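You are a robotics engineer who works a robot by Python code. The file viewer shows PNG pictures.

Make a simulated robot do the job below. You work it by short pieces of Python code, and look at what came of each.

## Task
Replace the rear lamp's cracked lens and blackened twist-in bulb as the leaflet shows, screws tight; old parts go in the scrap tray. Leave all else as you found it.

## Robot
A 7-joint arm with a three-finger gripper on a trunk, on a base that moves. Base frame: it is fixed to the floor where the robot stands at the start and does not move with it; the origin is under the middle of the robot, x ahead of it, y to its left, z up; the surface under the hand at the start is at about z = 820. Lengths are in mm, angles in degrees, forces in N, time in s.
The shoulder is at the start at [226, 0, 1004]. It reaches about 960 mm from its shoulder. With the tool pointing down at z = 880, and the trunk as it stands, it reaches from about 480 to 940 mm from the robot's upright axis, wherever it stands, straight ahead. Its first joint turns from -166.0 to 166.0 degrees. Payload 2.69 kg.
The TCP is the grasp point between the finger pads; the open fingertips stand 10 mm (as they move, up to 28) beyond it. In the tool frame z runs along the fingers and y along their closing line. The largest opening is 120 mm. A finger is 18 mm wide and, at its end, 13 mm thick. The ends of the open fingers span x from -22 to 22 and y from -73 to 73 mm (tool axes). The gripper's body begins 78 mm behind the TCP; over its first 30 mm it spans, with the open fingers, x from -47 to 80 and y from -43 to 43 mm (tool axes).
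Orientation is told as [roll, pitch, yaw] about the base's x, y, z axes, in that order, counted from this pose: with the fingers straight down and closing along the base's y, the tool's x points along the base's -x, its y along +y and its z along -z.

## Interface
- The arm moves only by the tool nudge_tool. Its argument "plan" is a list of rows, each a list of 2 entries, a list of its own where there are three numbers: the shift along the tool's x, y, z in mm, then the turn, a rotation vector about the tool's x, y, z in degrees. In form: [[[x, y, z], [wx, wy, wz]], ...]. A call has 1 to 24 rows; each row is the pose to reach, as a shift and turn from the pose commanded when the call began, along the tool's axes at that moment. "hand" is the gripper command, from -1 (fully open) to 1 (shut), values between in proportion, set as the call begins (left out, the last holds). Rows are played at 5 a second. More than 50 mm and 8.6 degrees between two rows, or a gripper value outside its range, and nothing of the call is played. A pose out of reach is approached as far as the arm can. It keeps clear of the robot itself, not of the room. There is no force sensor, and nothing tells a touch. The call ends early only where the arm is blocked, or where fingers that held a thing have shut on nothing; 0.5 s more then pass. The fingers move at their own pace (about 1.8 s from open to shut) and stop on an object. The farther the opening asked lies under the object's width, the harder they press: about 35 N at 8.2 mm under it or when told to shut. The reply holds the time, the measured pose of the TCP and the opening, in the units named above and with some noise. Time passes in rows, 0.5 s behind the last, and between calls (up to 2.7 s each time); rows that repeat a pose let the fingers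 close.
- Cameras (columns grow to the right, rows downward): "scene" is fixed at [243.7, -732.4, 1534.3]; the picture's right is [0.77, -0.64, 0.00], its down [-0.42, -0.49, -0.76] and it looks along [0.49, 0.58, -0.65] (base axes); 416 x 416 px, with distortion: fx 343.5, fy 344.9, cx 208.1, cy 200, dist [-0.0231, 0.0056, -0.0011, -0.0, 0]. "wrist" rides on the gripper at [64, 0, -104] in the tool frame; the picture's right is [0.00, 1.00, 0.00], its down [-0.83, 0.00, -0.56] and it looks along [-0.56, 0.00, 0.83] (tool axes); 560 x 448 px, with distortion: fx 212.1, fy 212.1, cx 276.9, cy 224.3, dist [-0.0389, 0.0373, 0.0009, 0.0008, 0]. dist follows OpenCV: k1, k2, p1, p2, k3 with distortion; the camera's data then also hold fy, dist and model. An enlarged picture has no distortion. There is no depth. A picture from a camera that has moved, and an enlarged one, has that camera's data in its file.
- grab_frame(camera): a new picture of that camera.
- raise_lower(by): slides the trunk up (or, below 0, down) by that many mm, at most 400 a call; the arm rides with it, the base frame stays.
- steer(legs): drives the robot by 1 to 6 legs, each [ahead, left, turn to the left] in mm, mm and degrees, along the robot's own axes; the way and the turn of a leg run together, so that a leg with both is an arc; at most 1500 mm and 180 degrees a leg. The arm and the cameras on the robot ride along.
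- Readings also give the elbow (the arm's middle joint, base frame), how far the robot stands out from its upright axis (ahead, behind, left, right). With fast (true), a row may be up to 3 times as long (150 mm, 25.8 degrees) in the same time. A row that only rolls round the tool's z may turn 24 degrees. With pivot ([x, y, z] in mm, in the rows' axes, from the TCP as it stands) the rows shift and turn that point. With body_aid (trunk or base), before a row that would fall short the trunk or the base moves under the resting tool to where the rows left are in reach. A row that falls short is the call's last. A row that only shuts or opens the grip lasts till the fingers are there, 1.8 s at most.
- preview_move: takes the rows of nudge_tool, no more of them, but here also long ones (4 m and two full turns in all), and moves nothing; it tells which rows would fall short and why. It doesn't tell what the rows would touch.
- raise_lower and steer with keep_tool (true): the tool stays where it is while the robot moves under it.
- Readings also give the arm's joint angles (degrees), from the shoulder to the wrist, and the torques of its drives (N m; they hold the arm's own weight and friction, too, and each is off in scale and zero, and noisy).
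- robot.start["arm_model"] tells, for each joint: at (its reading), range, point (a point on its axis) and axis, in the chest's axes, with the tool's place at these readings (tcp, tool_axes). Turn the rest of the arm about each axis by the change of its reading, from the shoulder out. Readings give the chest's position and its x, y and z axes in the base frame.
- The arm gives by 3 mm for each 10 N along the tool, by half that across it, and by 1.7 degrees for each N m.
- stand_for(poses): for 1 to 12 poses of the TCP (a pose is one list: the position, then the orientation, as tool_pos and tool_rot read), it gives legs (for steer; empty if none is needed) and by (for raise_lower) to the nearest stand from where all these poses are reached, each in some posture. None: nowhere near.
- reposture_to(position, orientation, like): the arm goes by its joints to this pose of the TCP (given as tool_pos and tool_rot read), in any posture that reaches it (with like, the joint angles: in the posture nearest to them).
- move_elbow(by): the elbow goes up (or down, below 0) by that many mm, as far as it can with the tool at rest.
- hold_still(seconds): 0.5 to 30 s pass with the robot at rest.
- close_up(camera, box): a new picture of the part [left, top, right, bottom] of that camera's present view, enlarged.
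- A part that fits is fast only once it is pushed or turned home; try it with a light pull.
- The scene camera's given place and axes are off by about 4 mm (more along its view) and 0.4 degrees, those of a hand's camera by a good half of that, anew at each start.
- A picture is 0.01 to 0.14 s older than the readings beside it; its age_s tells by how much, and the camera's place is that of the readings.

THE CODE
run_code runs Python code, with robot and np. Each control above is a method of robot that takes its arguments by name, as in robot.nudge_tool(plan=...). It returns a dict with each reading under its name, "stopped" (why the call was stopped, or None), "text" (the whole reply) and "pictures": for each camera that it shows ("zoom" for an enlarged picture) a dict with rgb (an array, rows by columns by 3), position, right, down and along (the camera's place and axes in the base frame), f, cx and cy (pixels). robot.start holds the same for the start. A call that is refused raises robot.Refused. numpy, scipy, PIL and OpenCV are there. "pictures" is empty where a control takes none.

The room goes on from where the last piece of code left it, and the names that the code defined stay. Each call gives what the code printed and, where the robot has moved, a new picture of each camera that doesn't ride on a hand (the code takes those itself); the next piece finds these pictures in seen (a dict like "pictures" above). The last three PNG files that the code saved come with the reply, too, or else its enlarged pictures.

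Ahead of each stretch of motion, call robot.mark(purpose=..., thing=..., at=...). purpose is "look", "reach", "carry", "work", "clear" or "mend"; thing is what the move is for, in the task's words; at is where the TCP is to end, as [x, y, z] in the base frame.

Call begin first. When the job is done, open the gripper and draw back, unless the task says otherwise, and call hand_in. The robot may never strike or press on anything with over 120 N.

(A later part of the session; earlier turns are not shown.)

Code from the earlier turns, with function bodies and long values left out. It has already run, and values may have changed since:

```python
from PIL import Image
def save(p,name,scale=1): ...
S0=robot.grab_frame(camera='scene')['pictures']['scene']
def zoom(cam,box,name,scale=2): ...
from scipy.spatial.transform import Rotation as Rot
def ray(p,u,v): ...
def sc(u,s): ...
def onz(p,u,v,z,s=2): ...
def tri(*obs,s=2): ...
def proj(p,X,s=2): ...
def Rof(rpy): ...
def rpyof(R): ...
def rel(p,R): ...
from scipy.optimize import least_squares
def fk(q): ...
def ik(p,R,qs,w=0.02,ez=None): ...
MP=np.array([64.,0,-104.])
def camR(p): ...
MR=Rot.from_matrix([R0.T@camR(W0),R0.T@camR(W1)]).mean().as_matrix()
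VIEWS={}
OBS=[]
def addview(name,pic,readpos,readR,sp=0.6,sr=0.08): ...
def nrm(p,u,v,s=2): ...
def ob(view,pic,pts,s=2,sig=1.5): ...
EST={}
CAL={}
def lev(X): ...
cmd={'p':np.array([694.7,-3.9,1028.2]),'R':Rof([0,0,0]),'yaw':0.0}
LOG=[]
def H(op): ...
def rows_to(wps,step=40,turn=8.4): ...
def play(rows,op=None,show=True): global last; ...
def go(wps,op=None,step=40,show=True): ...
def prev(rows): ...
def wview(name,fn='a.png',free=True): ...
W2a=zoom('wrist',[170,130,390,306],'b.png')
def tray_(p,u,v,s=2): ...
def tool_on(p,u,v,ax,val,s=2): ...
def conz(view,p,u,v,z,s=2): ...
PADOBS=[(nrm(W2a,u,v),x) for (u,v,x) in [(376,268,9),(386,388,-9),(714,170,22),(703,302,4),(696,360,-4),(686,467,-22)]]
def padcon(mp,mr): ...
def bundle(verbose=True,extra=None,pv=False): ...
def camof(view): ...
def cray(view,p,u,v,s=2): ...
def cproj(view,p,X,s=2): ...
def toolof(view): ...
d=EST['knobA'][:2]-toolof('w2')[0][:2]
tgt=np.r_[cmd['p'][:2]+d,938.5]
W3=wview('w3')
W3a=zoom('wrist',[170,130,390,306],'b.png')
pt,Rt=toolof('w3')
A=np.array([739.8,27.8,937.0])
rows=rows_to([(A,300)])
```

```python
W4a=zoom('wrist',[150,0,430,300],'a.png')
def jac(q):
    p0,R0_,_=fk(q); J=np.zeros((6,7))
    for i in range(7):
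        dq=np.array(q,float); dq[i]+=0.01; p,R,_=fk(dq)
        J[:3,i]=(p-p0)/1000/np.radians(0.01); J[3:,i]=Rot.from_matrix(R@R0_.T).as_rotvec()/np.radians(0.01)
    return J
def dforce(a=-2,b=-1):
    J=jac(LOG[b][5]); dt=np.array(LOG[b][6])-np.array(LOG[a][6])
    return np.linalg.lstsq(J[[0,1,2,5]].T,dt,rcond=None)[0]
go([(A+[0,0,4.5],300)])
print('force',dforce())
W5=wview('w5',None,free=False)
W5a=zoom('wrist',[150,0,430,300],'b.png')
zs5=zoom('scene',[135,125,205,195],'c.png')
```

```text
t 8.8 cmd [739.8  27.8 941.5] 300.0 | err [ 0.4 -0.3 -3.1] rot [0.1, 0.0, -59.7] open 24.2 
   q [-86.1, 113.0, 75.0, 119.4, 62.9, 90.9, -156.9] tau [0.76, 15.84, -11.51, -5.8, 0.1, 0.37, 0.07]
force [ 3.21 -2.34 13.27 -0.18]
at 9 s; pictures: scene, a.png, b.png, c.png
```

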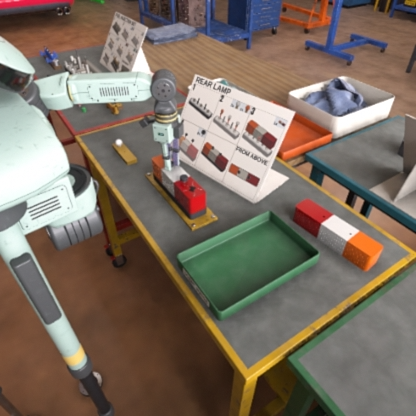

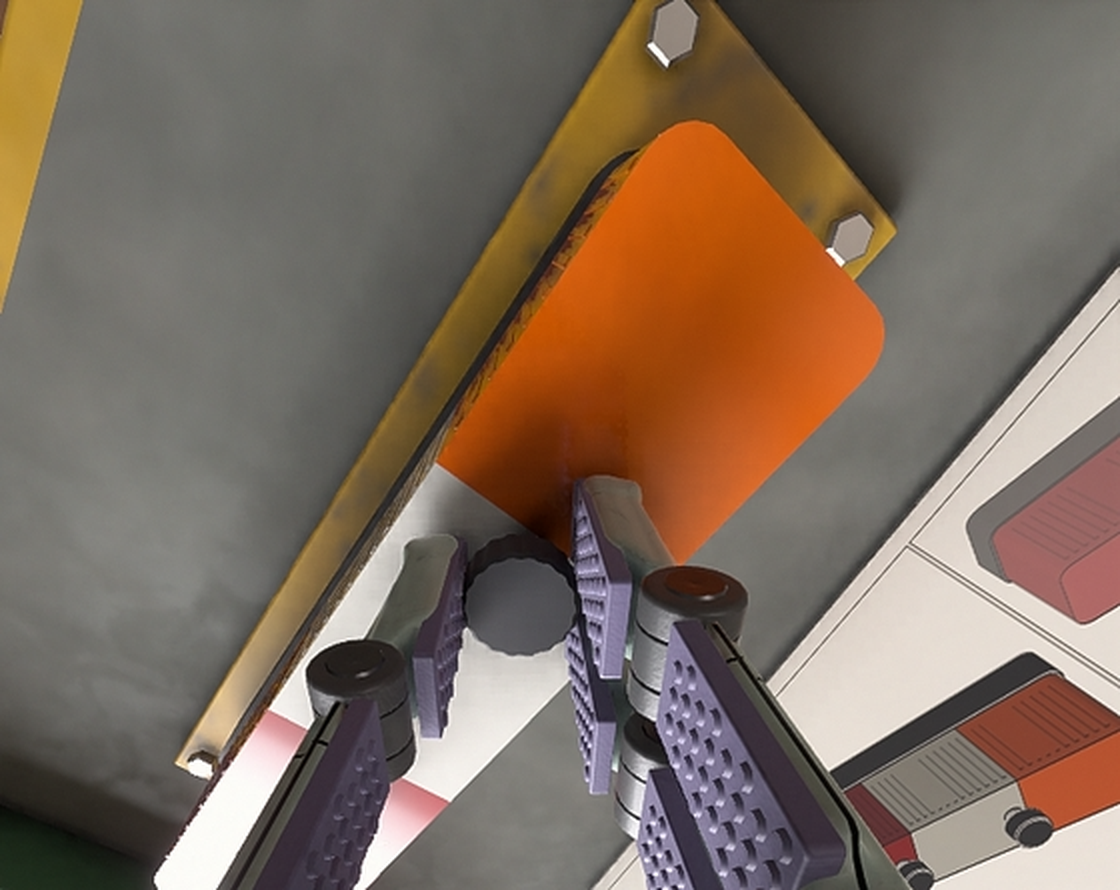

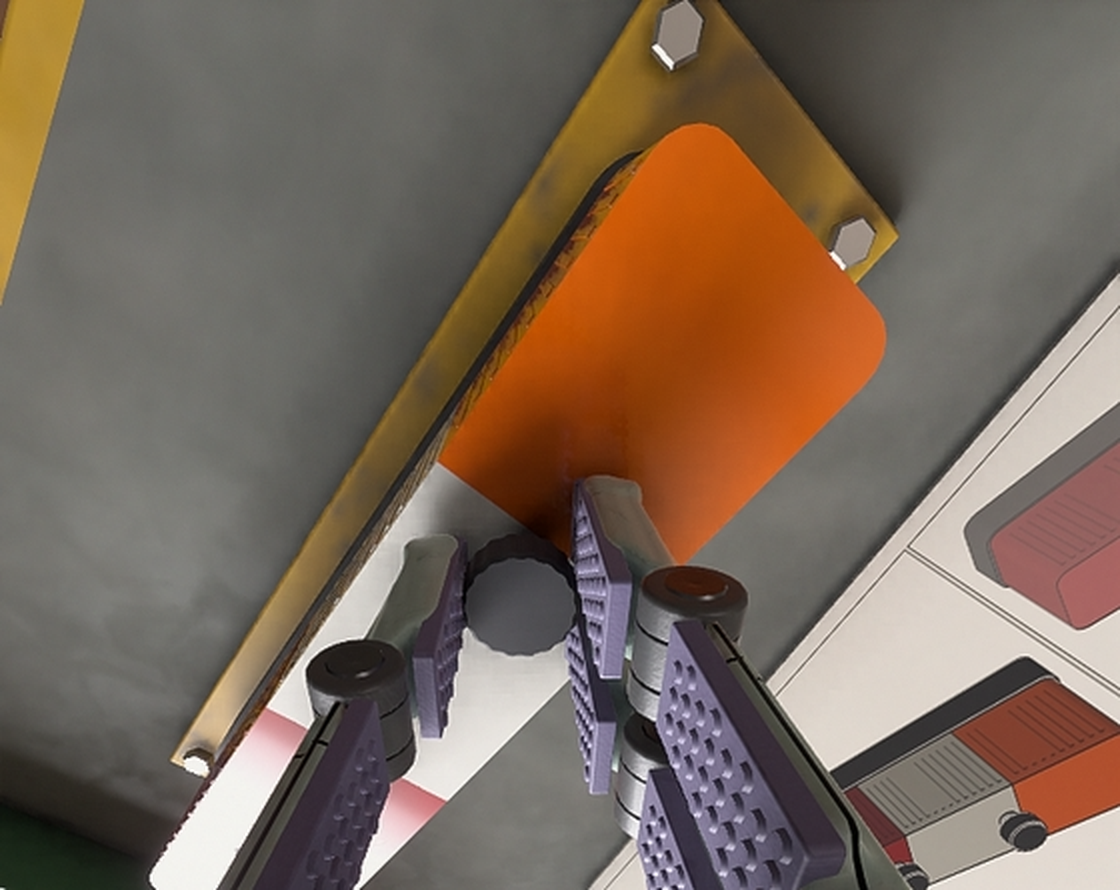

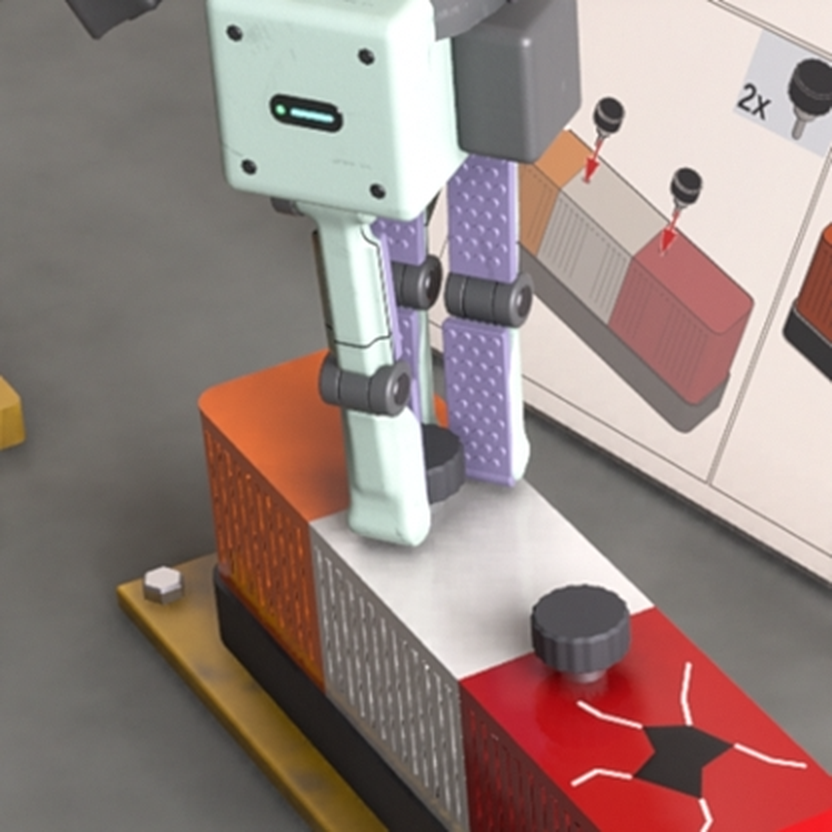

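```python
def hold(n=1): return [(cmd['p'].copy(),cmd['yaw'])]*n
def rewind(P,y,op=36):
    s=np.sign(y-cmd['yaw'])
    return play(hold()+rows_to([(P,cmd['yaw']+8*s),(P,y)]),op=op)
def stroke(P,y,op=12):
    s=np.sign(y-cmd['yaw'])
    return play(hold(2)+rows_to([(P,cmd['yaw']+8*s),(P,y)]),op=op)
robot.mark(purpose='work',thing='lens screw',at=list(map(float,A+[0,0,1])))
rewind(A+[0,0,1],-25)
W6=wview('w6',None); W6a=zoom('wrist',[170,130,390,306],'a.png')
play(hold(),op=12)
s=1; P=A+[0,0,5.5]
play(rows_to([(P,-17),(P,300)]))
print('force vs pulled',dforce(4,-1),'vs neutral',dforce(3,-1))
W7=wview('w7',None,free=False); W7a=zoom('wrist',[150,0,430,300],'b.png')
zs7=zoom('scene',[135,125,205,195],'c.png')
```

```text
t 12.9 cmd [739.8  27.8 938. ] -25.0 | err [ 0.   0.  -0.2] rot [0.0, -0.2, -25.2] open 36.4 
   q [-81.6, 99.3, 68.0, 119.5, 70.6, 103.8, 163.2] tau [-0.04, 15.84, -8.63, -2.83, 0.12, -0.04, 0.05]
t 13.9 cmd [739.8  27.8 938. ] -25.0 | err [ 0.2  0.2 -0.2] rot [0.0, -0.2, -24.9] open 24.1 
   q [-81.7, 99.4, 68.0, 119.6, 70.6, 103.7, 162.6] tau [0.21, 15.42, -8.45, -3.21, 0.52, 0.1, -0.01]
t 17.4 cmd [739.8  27.8 942.5] 300.0 | err [ 1.3  1.  -4.2] rot [0.2, 0.1, -60.0] open 24.1 
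   q [-85.5, 110.7, 73.9, 119.6, 64.4, 93.0, -157.6] tau [1.56, 15.44, -11.06, -4.56, -0.54, -0.04, -0.04]
force vs pulled [-1.   -3.   -2.11  0.08] vs neutral [ 2.45 -5.32 11.13 -0.06]
at 17 s; pictures: scene, a.png, b.png, c.png
```

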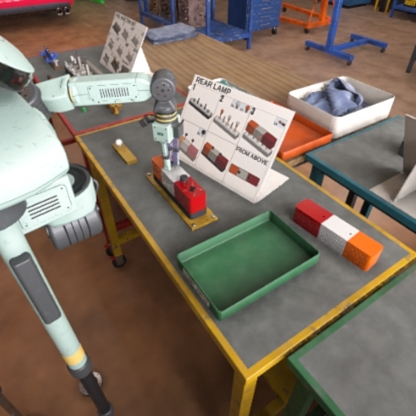

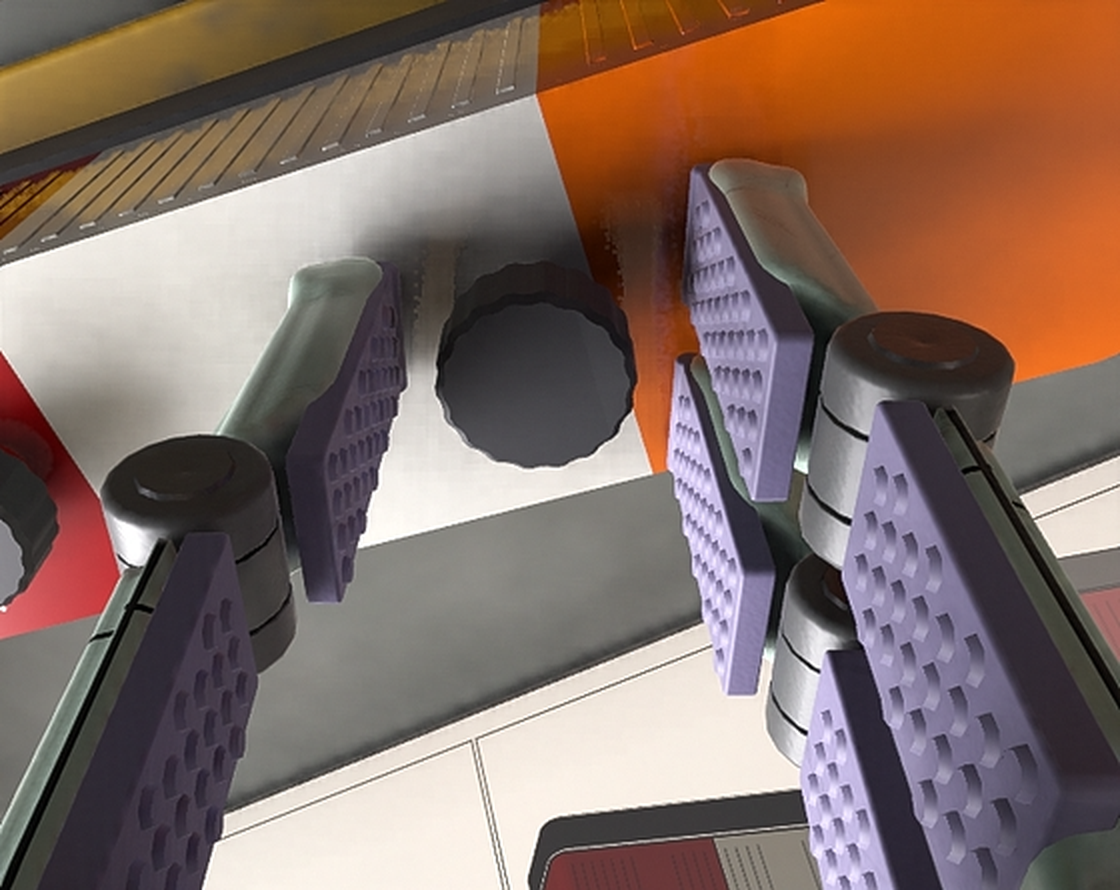

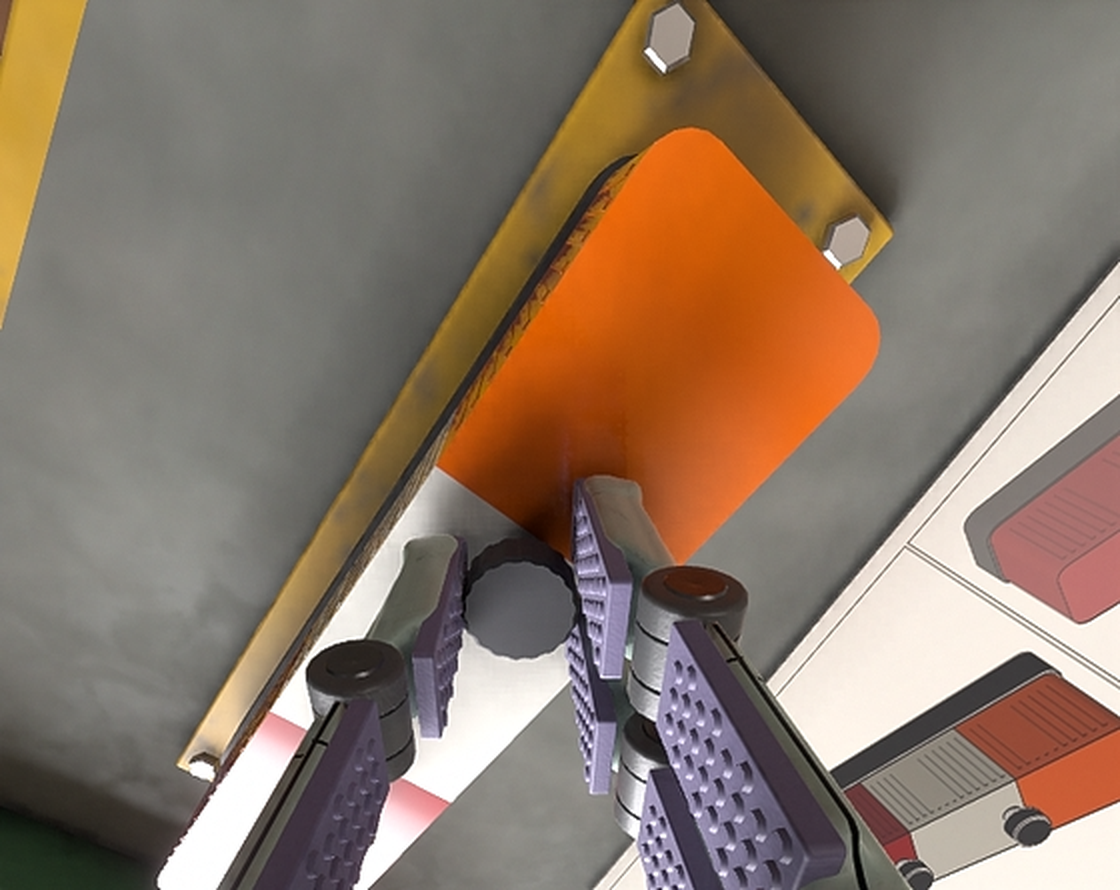

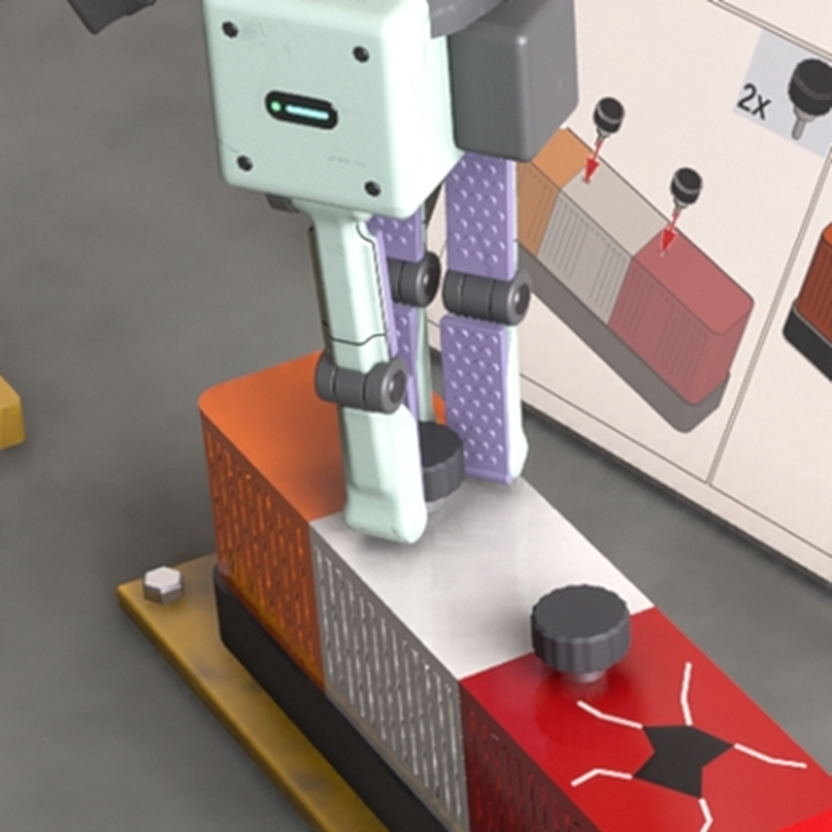

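```python
def unscrew_turn(P,lift=4.5,y0=-25,y1=300):
    rewind(P,y0); n=len(LOG)-1
    play(hold(),op=12,show=False)
    Q=P+[0,0,lift]; play(rows_to([(Q,y0+8),(Q,y1)]))
    F=dforce(n,-1); print('force',F); return F
unscrew_turn(A+[0,0,1.8])
W8=wview('w8',None,free=False); W8a=zoom('wrist',[150,0,430,300],'b.png')
zs8=zoom('scene',[135,125,205,195],'c.png')
```

```text
t 21.5 cmd [739.8  27.8 938.8] -25.0 | err [0.6 1.  0.2] rot [-0.2, -0.2, -25.1] open 35.6 
   q [-81.9, 100.4, 68.4, 119.2, 69.7, 103.0, 163.4] tau [0.55, 15.26, -8.35, -2.62, 0.13, -0.03, -0.06]
t 25.9 cmd [739.8  27.8 943.3] 300.0 | err [ 0.5 -0.5 -4.2] rot [0.1, 0.1, -60.0] open 24.5 
   q [-85.9, 111.9, 74.4, 119.6, 63.7, 91.9, -157.0] tau [1.0, 16.51, -12.55, -5.14, -0.17, -0.22, 0.06]
force [ 1.57 -1.1  11.68  0.16]
at 26 s; pictures: scene, b.png, c.png
```

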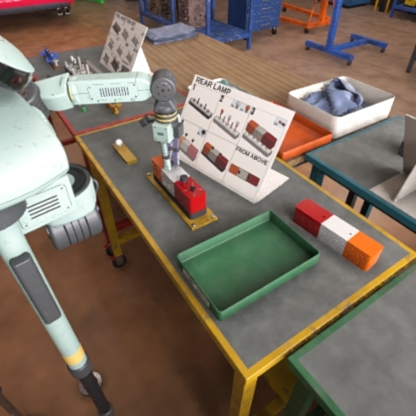

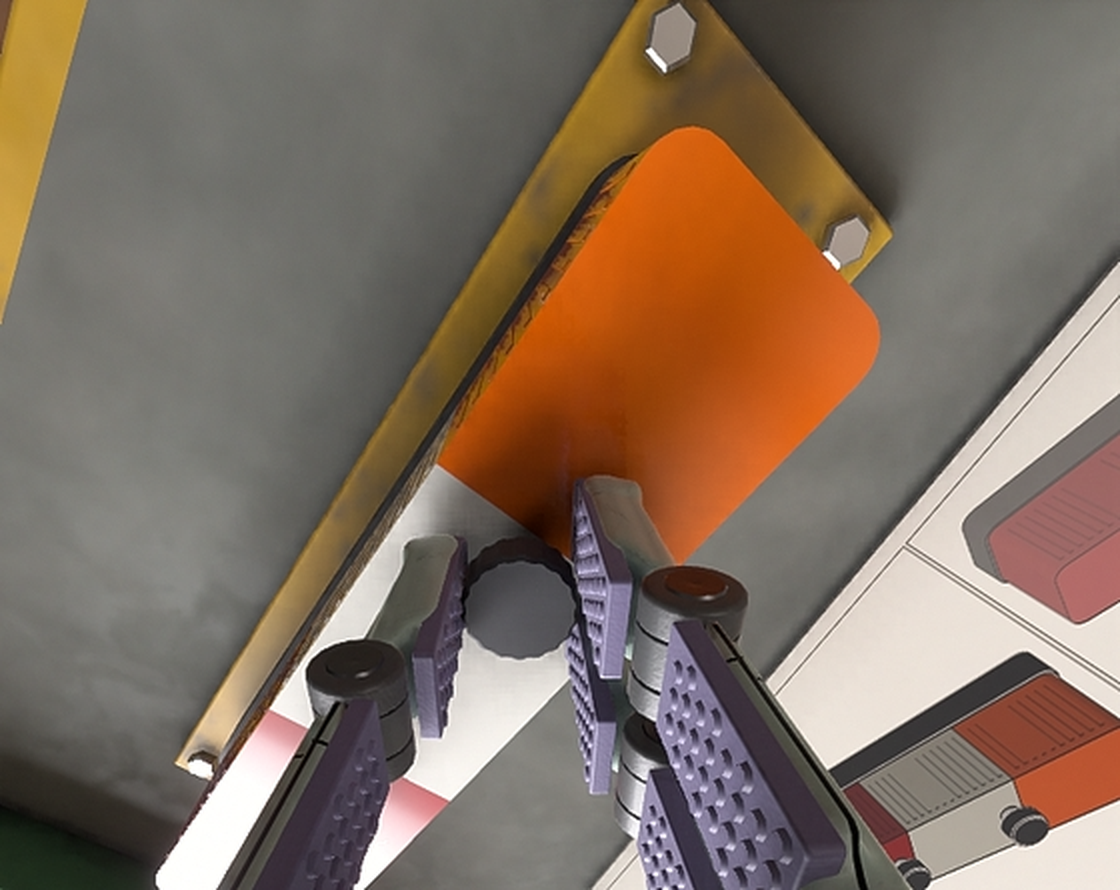

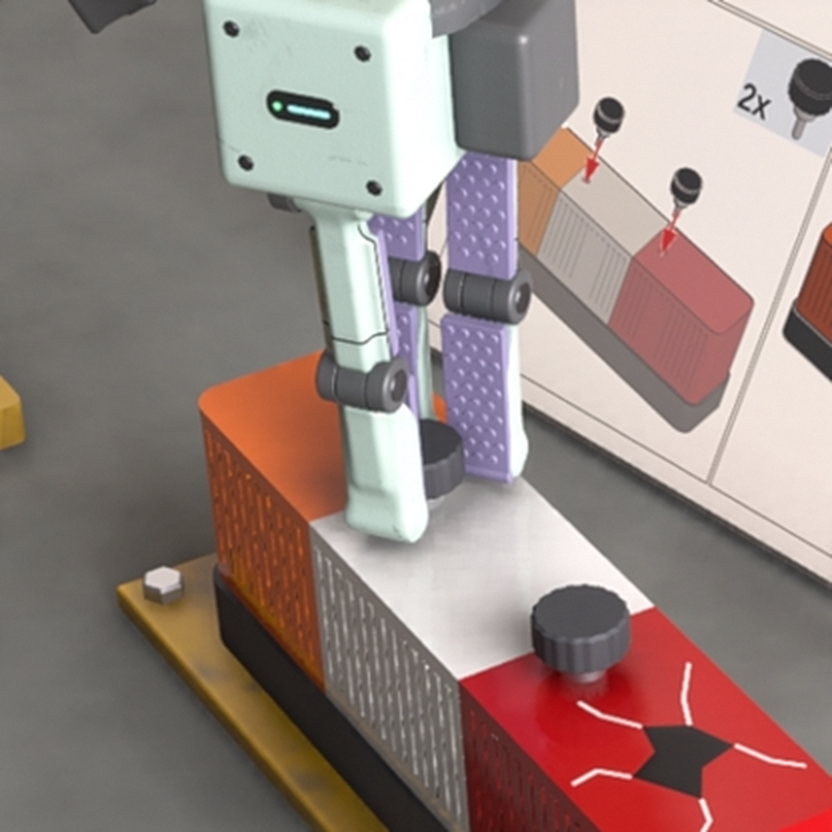

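```python
unscrew_turn(A+[0,0,2.5])
W9=wview('w9',None,free=False); W9a=zoom('wrist',[150,0,430,300],'b.png')
zs9=zoom('scene',[135,125,205,195],'c.png')
```

```text
t 30.1 cmd [739.8  27.8 939.5] -25.0 | err [ 1.  -0.3  0.4] rot [0.0, 0.0, -25.0] open 35.7 
   q [-82.3, 101.7, 69.0, 119.1, 69.0, 101.8, 163.8] tau [0.47, 15.04, -8.38, -3.24, 0.0, 0.04, 0.0]
t 34.6 cmd [739.8  27.8 944. ] 300.0 | err [ 2.1  0.1 -2.8] rot [0.1, 0.0, -59.8] open 24.4 
   q [-85.8, 111.5, 74.0, 119.4, 63.7, 92.4, -157.4] tau [-1.26, 16.44, -10.46, -5.47, 0.17, 0.81, -0.03]
force [-1.35  3.43  8.55  0.26]
at 35 s; pictures: scene, b.png, c.png
```

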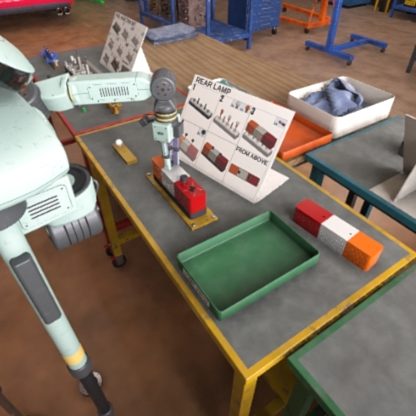

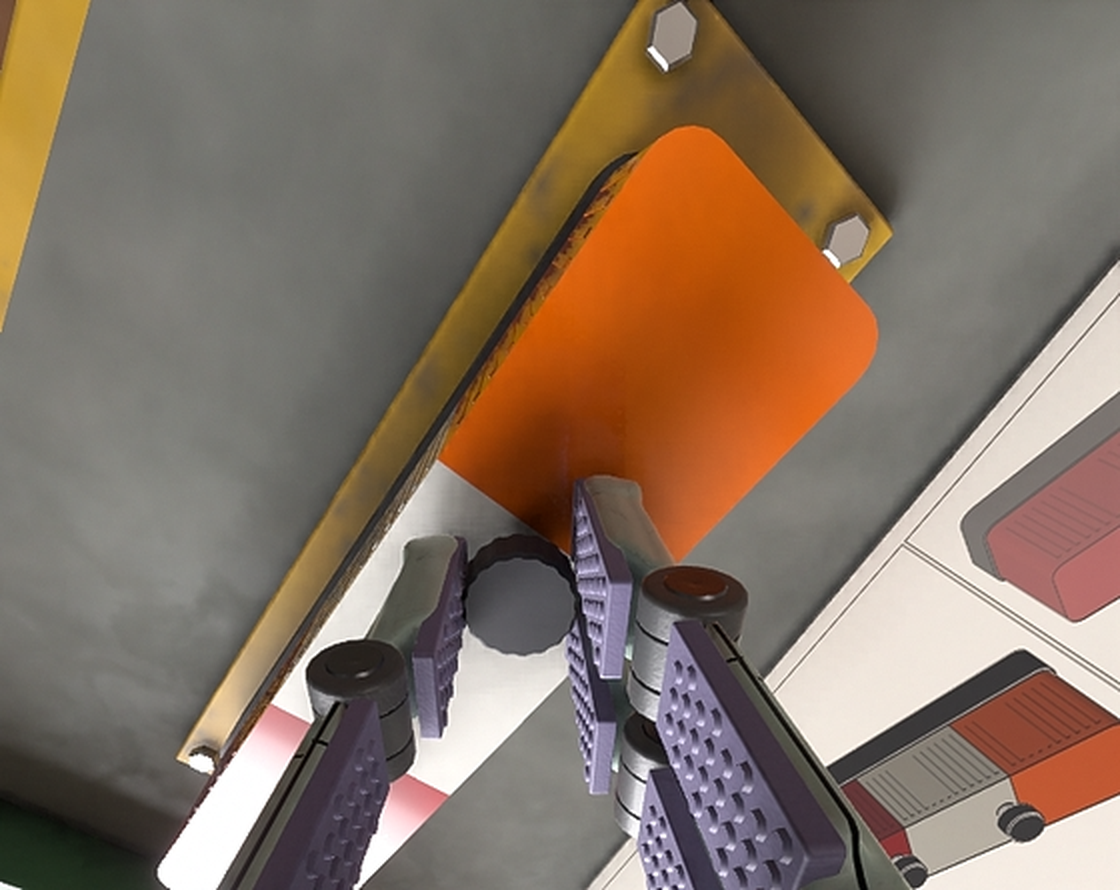

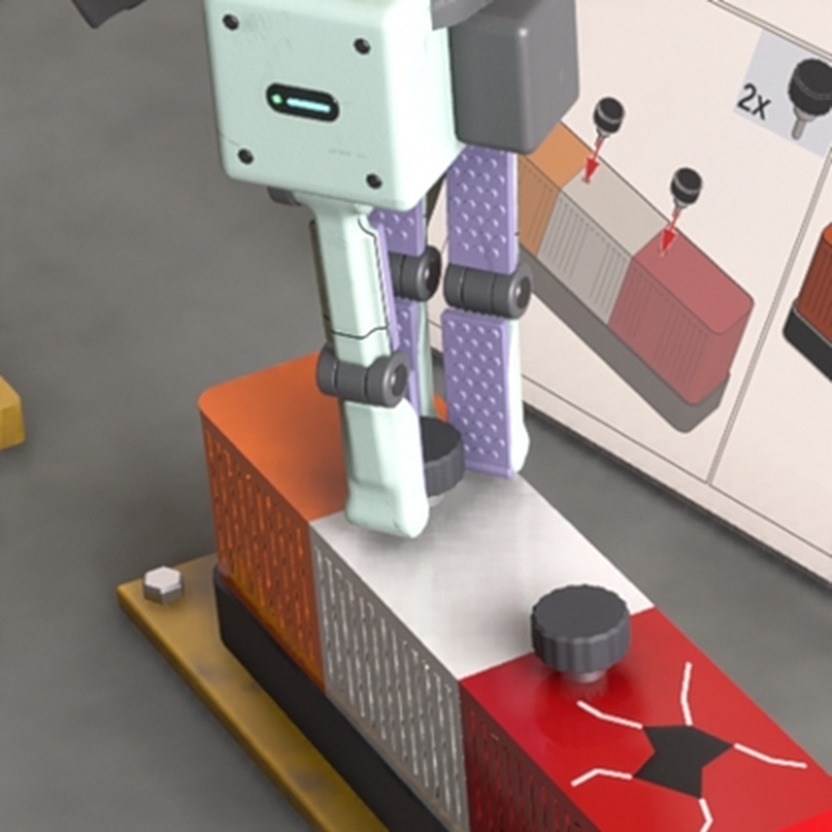

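```python
nst=4
for k in range(2):
    F=unscrew_turn(A+[0,0,2.8+0.75*k]); nst+=1
    z=zoom('scene',[135,125,205,195],'bc'[k]+'.png')
    if F[2]<4: break
print(nst)
```

```text
t 38.4 cmd [739.8  27.8 939.8] -25.0 | err [ 1.  -0.3 -0.2] rot [-0.2, -0.2, -24.9] open 35.8 
   q [-82.2, 101.1, 68.8, 119.3, 69.4, 102.2, 163.5] tau [0.76, 15.96, -7.98, -2.69, 0.13, 0.06, -0.08]
t 42.9 cmd [739.8  27.8 944.3] 300.0 | err [1.1 0.1 0.1] rot [0.3, 0.1, -59.7] open 24.4 
   q [-86.2, 113.2, 74.5, 119.0, 62.6, 91.3, -156.6] tau [0.07, 14.02, -8.08, -4.02, -0.01, -0.03, -0.01]
force [ 2.27  0.28 -1.51  0.52]
5
at 43 s; pictures: scene, b.png
```

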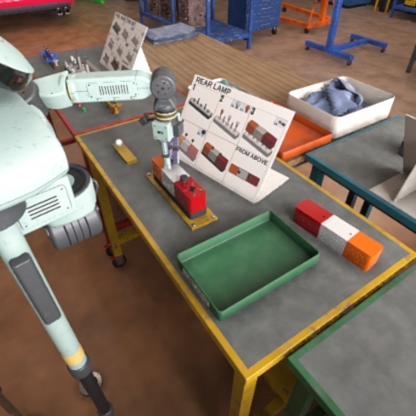

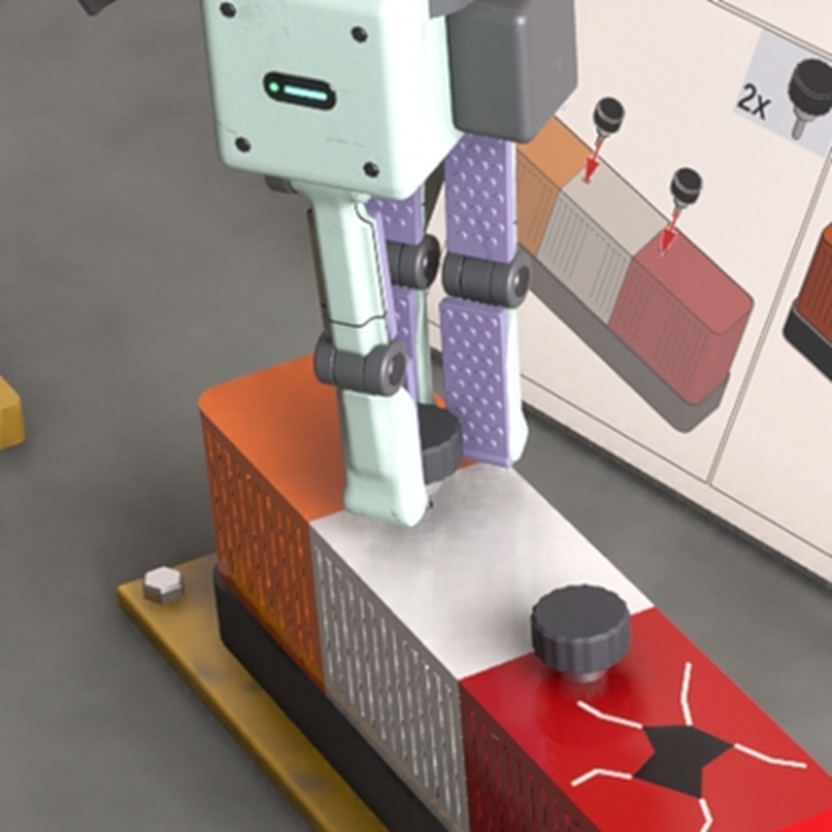

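```python
robot.mark(purpose='carry',thing='lens screw',at=[726,314,866])
go([([739.8,27.8,956],300,12),([739.8,27.8,980],300,24)])
W10=wview('w10',None); W10a=zoom('wrist',[150,0,430,300],'a.png'); W10b=zoom('wrist',[220,150,340,246],'b.png')
zs10=zoom('scene',[135,115,205,185],'c.png')
```

```text
t 43.7 cmd [739.8  27.8 980. ] 300.0 | err [ 0.2 -1.3  2.6] rot [0.0, -0.1, -60.0] open 24.4 
   q [-84.7, 111.8, 68.8, 115.9, 61.1, 98.1, -157.5] tau [0.71, 14.05, -7.83, -4.06, 0.19, -0.03, 0.04]
at 44 s; pictures: scene, a.png, b.png, c.png
```

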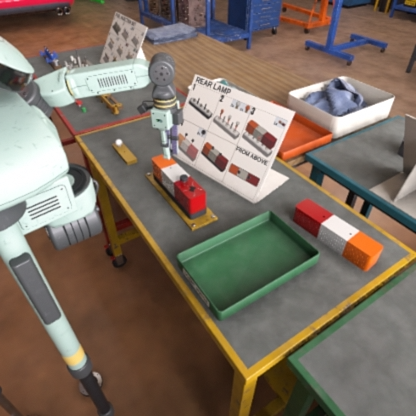

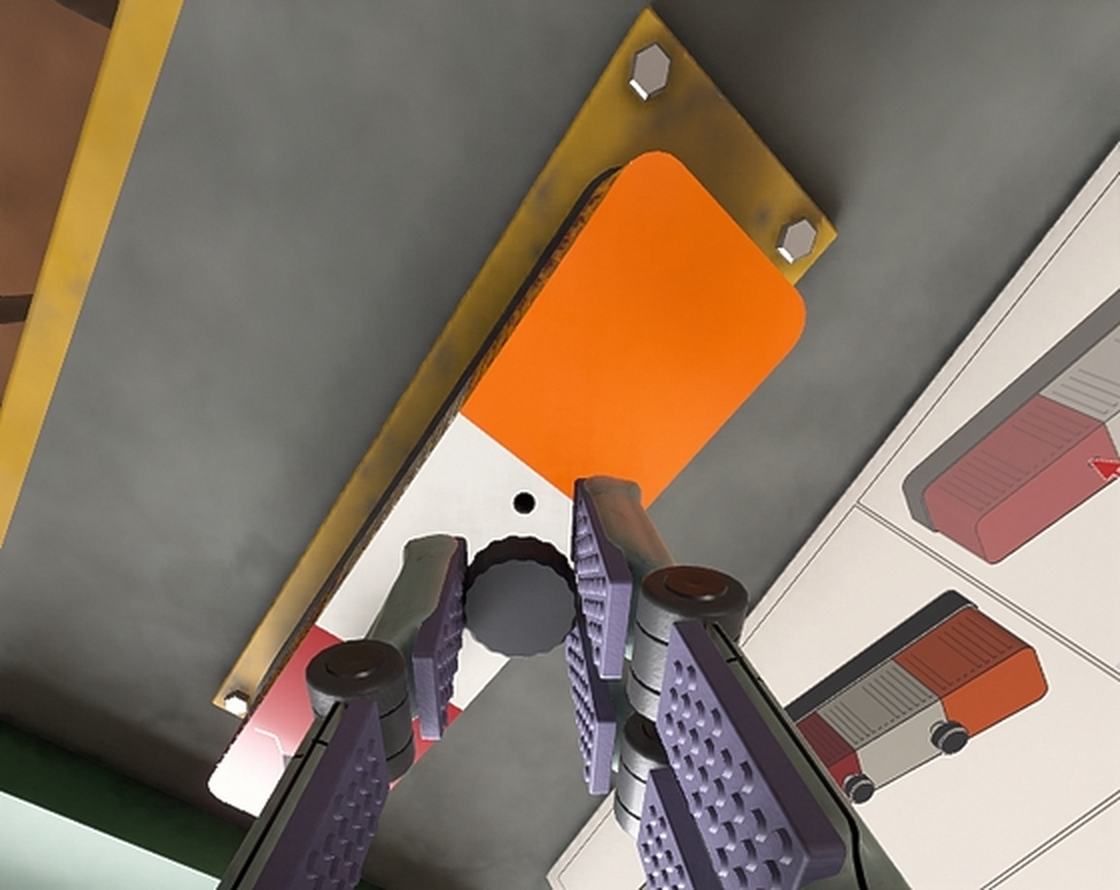

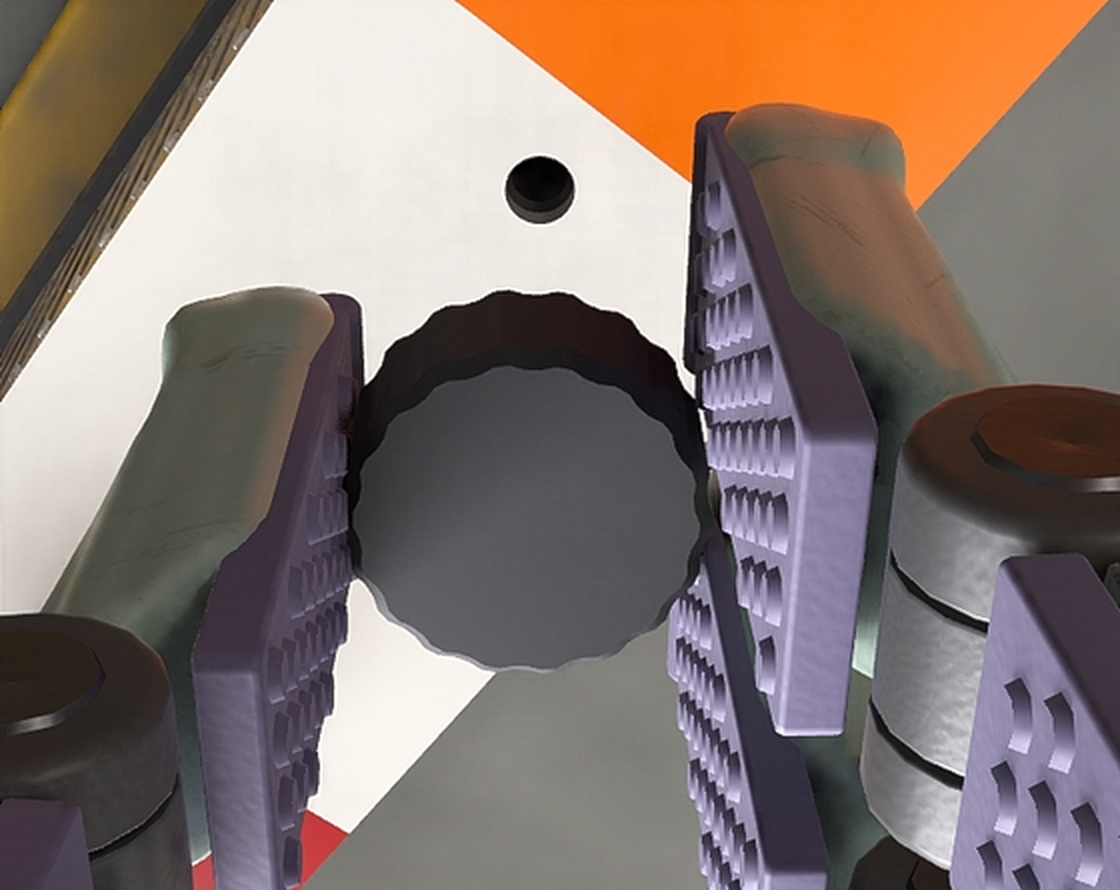

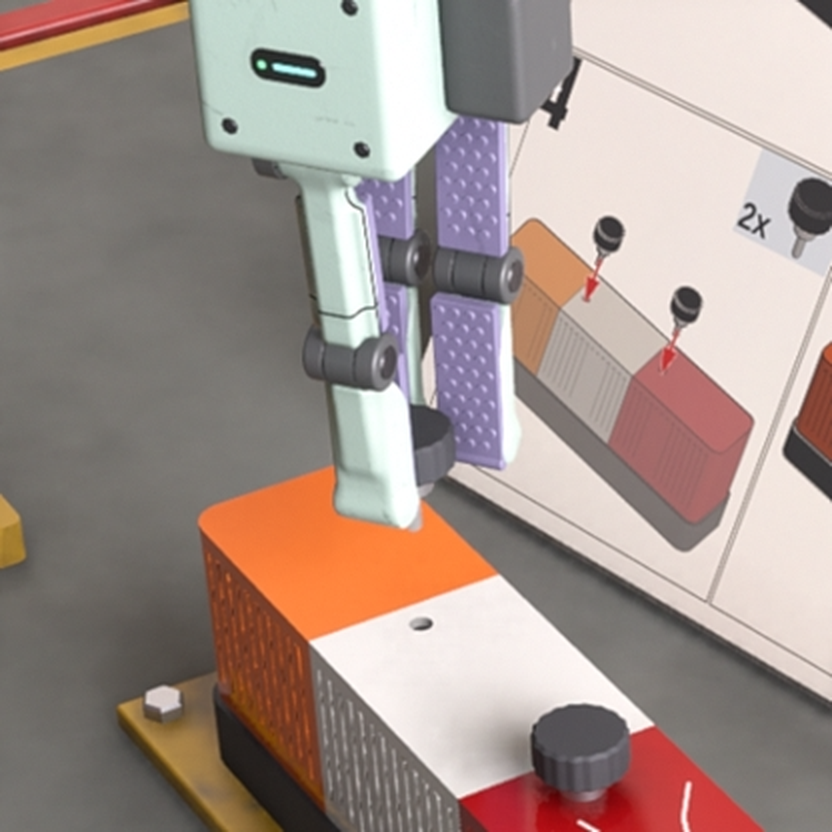

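```python
ob('w10',W10a,{'bolt_nl':(652,68),'bolt_fl':(798,238),'bolt_nr':(235,704),'plate_nl':(649,5),'plate_fl':(837,236),'plate_nr':(212,703),'ow_near_top':(459,411),'wr_near_top':(315,624)})
ob('w10',W10b,{'lholeA':(540,189.5)}); ob('s',zs10,{'lholeA':(421,624)},sig=2)
ob('w4',W4a,{'bolt_fl':(853,235),'bolt_nr':(200,766),'plate_fl':(898,232),'plate_nr':(175,763),'ow_near_top':(437,462)})
rows=rows_to([([736,130,975],288),([730,250,940],272),([726.3,313.6,905],263,25),([726.3,313.6,895],263)],step=38); prev(rows)
play(rows)
W11=wview('w11','a.png'); W11b=zoom('wrist',[220,130,340,226],'b.png')
zs11=zoom('scene',[88,105,158,175],'c.png')
```

```text
preview: every row is in reach
t 46.2 cmd [726.3 313.6 895. ] 263.0 | err [ 0.2 -0.5 -1.3] rot [-0.3, -0.1, -97.0] open 24.4 
   q [-95.6, 101.2, 82.8, 88.7, 78.9, 97.6, -77.6] tau [0.58, 20.6, -9.55, -1.44, 0.13, -0.08, -0.05]
at 46 s; pictures: scene, a.png, b.png, c.png
```

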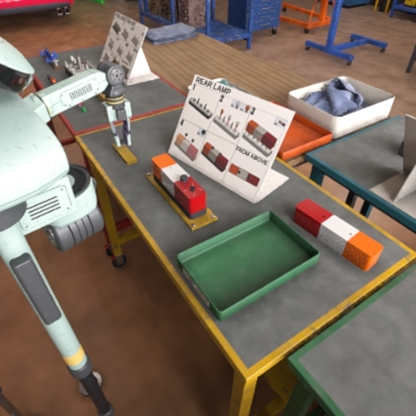

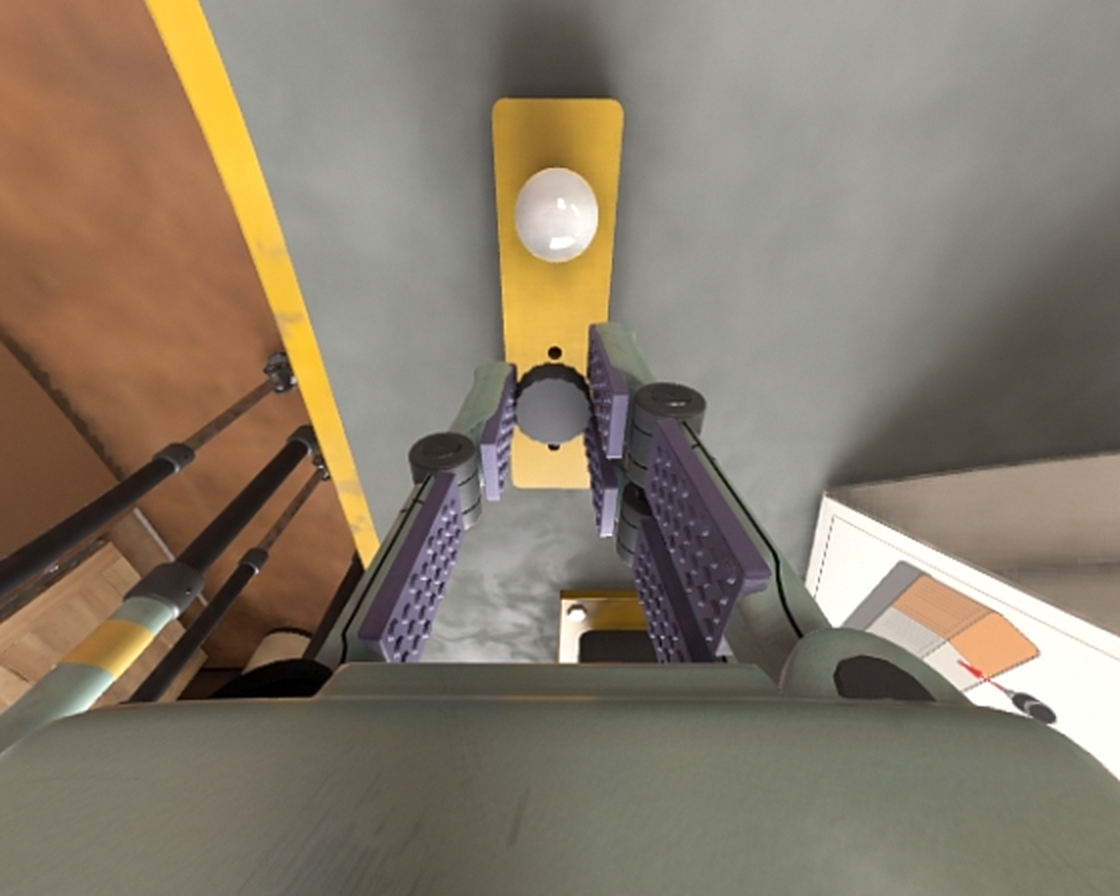

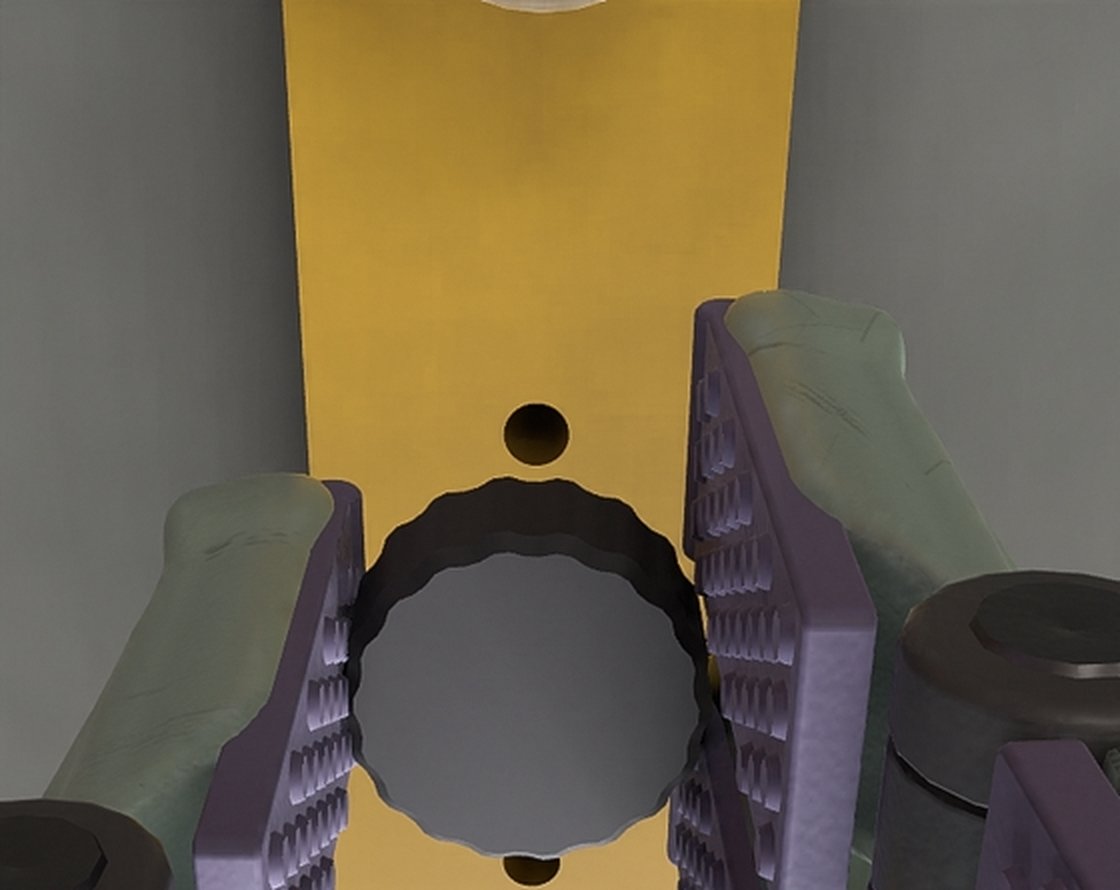

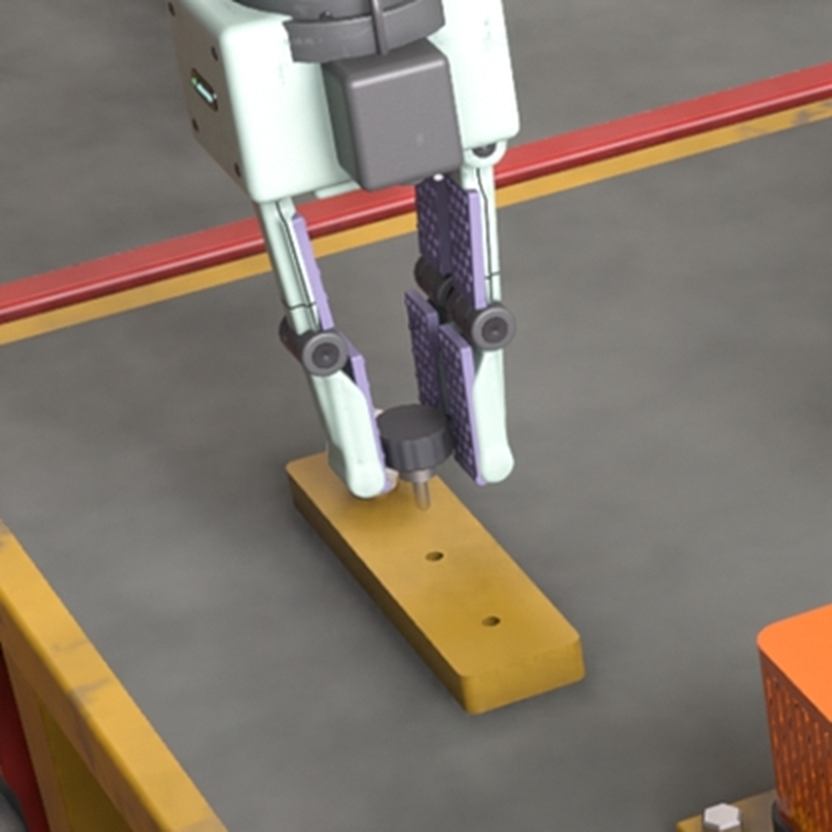

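```python
ob('w11',W11b,{'hole2':(536.5,434),'hole1':(531,864)},sig=2)
ob('w11',W11,{'bolt_nl':(577,613),'plate_nl':(561,598)},sig=2)
def lev(X):
    r=[(X[k][2]-X['ow_near_top'][2])/0.15 for k in ('wr_near_top','wr_far_top','ow_far_top','lholeA')]
    r+=[(X['hole1'][2]-X['hole2'][2])/0.1,(X['bolt_nl'][2]-X['bolt_nr'][2])/0.2,(X['plate_nl'][2]-X['plate_nr'][2])/0.2,(X['bolt_nl'][2]-X['bolt_fl'][2])/0.2,(X['plate_nl'][2]-X['plate_fl'][2])/0.2]
    r+=list((X['lholeA'][:2]-X['knobA'][:2])/0.25)
    return r
bundle(extra=lev,verbose=['knobA','knobB','lholeA','hole1','hole2'],pv=True)
pt,Rt=toolof('w11'); print(pt,rpyof(Rt),'hole in tool',Rt.T@(EST['hole2']-pt))
def knob_in_tool(p,ul,ur,vt,vb):
    # top face's outline -> centre in tool frame, for several depths
    for z in (11,12,13):
        a=tool_on(p,(ul+ur)/2,vt,2,z); b=tool_on(p,(ul+ur)/2,vb,2,z); l=tool_on(p,ul,(vt+vb)/2,2,z); r=tool_on(p,ur,(vt+vb)/2,2,z)
        print(z,'x',((a+b)/2)[0].round(2),'y',((l+r)/2)[1].round(2),'d',np.linalg.norm(a-b).round(2),np.linalg.norm(l-r).round(2))
knob_in_tool(W11b,356,703,552,853)
print('hole d',np.linalg.norm(conz('w11',W11b,504,434,835)-conz('w11',W11b,569,434,835)))
for tz in (12,29,41): print(tz,cproj('s',zs11,pt+Rt@np.array([0,0,tz])))
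print(cproj('s',zs11,EST['hole2']),cproj('s',zs11,EST['hole2']+[0,0,18]))
im=Image.fromarray(zs11['rgb'].astype(np.uint8)).crop((170,190,270,290)).resize((1000,1000),Image.BICUBIC); im.save('a.png')
```

```text
scene [ 3.22 -0.25  0.42 -0.    0.49 -0.02] mount [-1.27  0.3   0.09 -0.22  0.12 -0.09] +- [0.56 0.35 1.72 0.11 0.1  0.11]
rms 0.54 bad []
w0 [ 0.15  0.14  0.17  0.02 -0.01 -0.04] tool [ 545.15  103.96 1028.13]
w1 [-0.46  0.47  0.1   0.07 -0.   -0.02] tool [ 694.64   -3.71 1028.49]
w2 [ 0.02 -0.5   0.52 -0.06  0.04  0.12] tool [740.68  25.77 967.9 ]
w3 [ 0.44  0.08 -0.19 -0.02 -0.03  0.03] tool [741.41  27.71 939.34]
w4 [-0.09 -0.05 -0.3  -0.02  0.01 -0.19] tool [740.83  26.82 937.8 ]
w10 [-0.14 -0.24 -0.25  0.02 -0.    0.08] tool [740.23  26.3  981.31]
w11 [ 0.01  0.09 -0.03 -0.   -0.    0.  ] tool [726.34 313.05 894.29]
hole1 [721.52 267.93 835.92] [0.51 0.61 1.87]
hole2 [727.13 312.56 835.92] [0.55 0.67 1.88]
knobA [741.42  27.16 926.41] [0.47 0.37 1.84]
knobB [730.65 -58.27 926.75] [0.58 0.51 1.85]
lholeA [741.54  27.16 909.49] [0.46 0.4  1.82]
[726.34 313.05 894.29] [ -0.24  -0.13 -96.96] hole in tool [-0.26  1.09 58.37]
11 x -1.27 y 0.55 d 23.02 23.27
12 x -1.83 y 0.56 d 23.22 23.48
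13 x -2.38 y 0.56 d 23.42 23.68
hole d 5.692517692989912
12 [408.46 428.49]
29 [416.7  475.83]
41 [422.44 508.76]
[434.14 555.1 ] [425.52 506.54]
at 46 s; pictures: a.png
```

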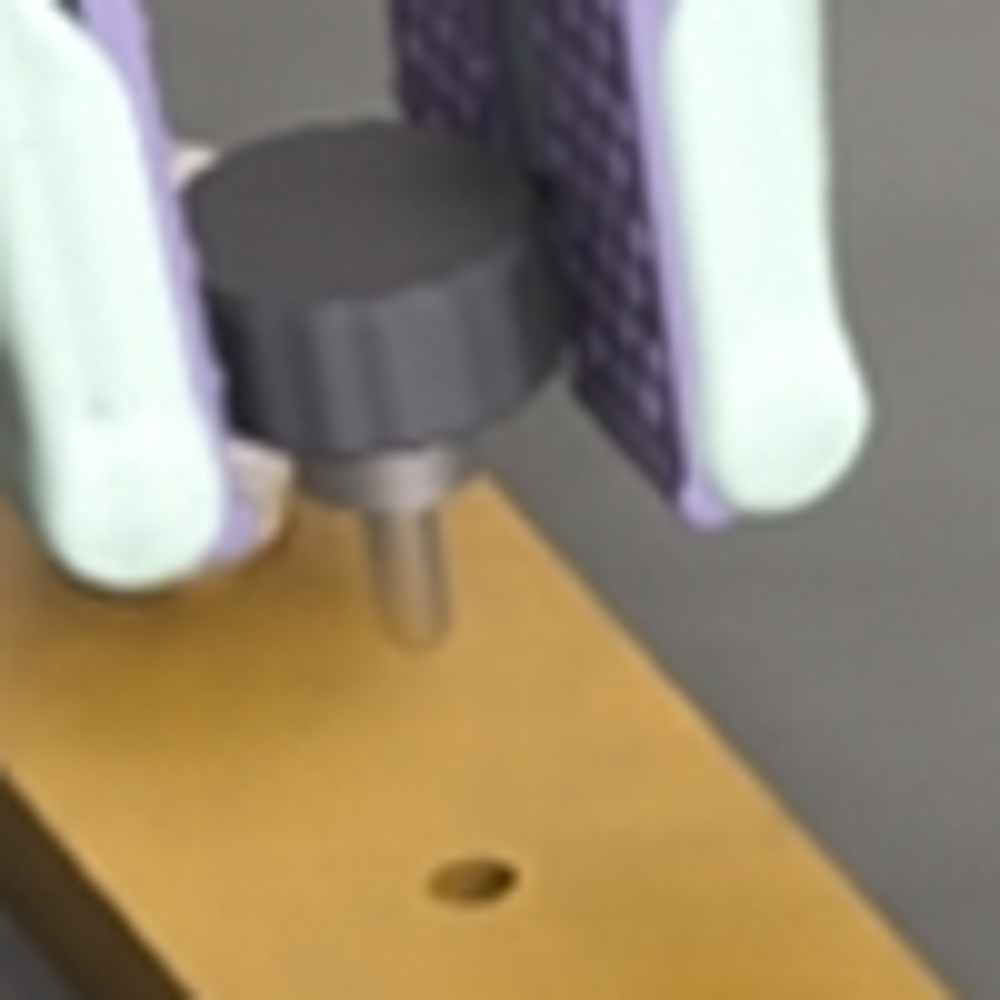

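```python
def crop(p,box,name,size=1000):
    Image.fromarray(p['rgb'].astype(np.uint8)).crop(box).resize((size,int(size*(box[3]-box[1])/(box[2]-box[0]))),Image.BICUBIC).save(name)
H2=np.array([727.85,314.3,0])
go([(H2+[0,0,879],263)],step=9)
z=zoom('scene',[88,105,158,175],'c.png'); crop(z,(170,190,270,290),'c.png')
W12=wview('w12',None); W12b=zoom('wrist',[220,130,340,226],'b.png'); W12c=zoom('wrist',[220,40,340,136],'a.png')
```

```text
t 47.0 cmd [727.85 314.3  879.  ] 263.0 | err [ 0.05  0.5  -0.1 ] rot [-0.3, -0.1, -96.9] open 24.4 
   q [-95.6, 100.1, 83.9, 89.3, 79.9, 96.4, -77.8] tau [1.11, 21.02, -9.69, -1.62, 0.07, -0.08, -0.04]
at 47 s; pictures: scene, c.png, b.png, a.png
```

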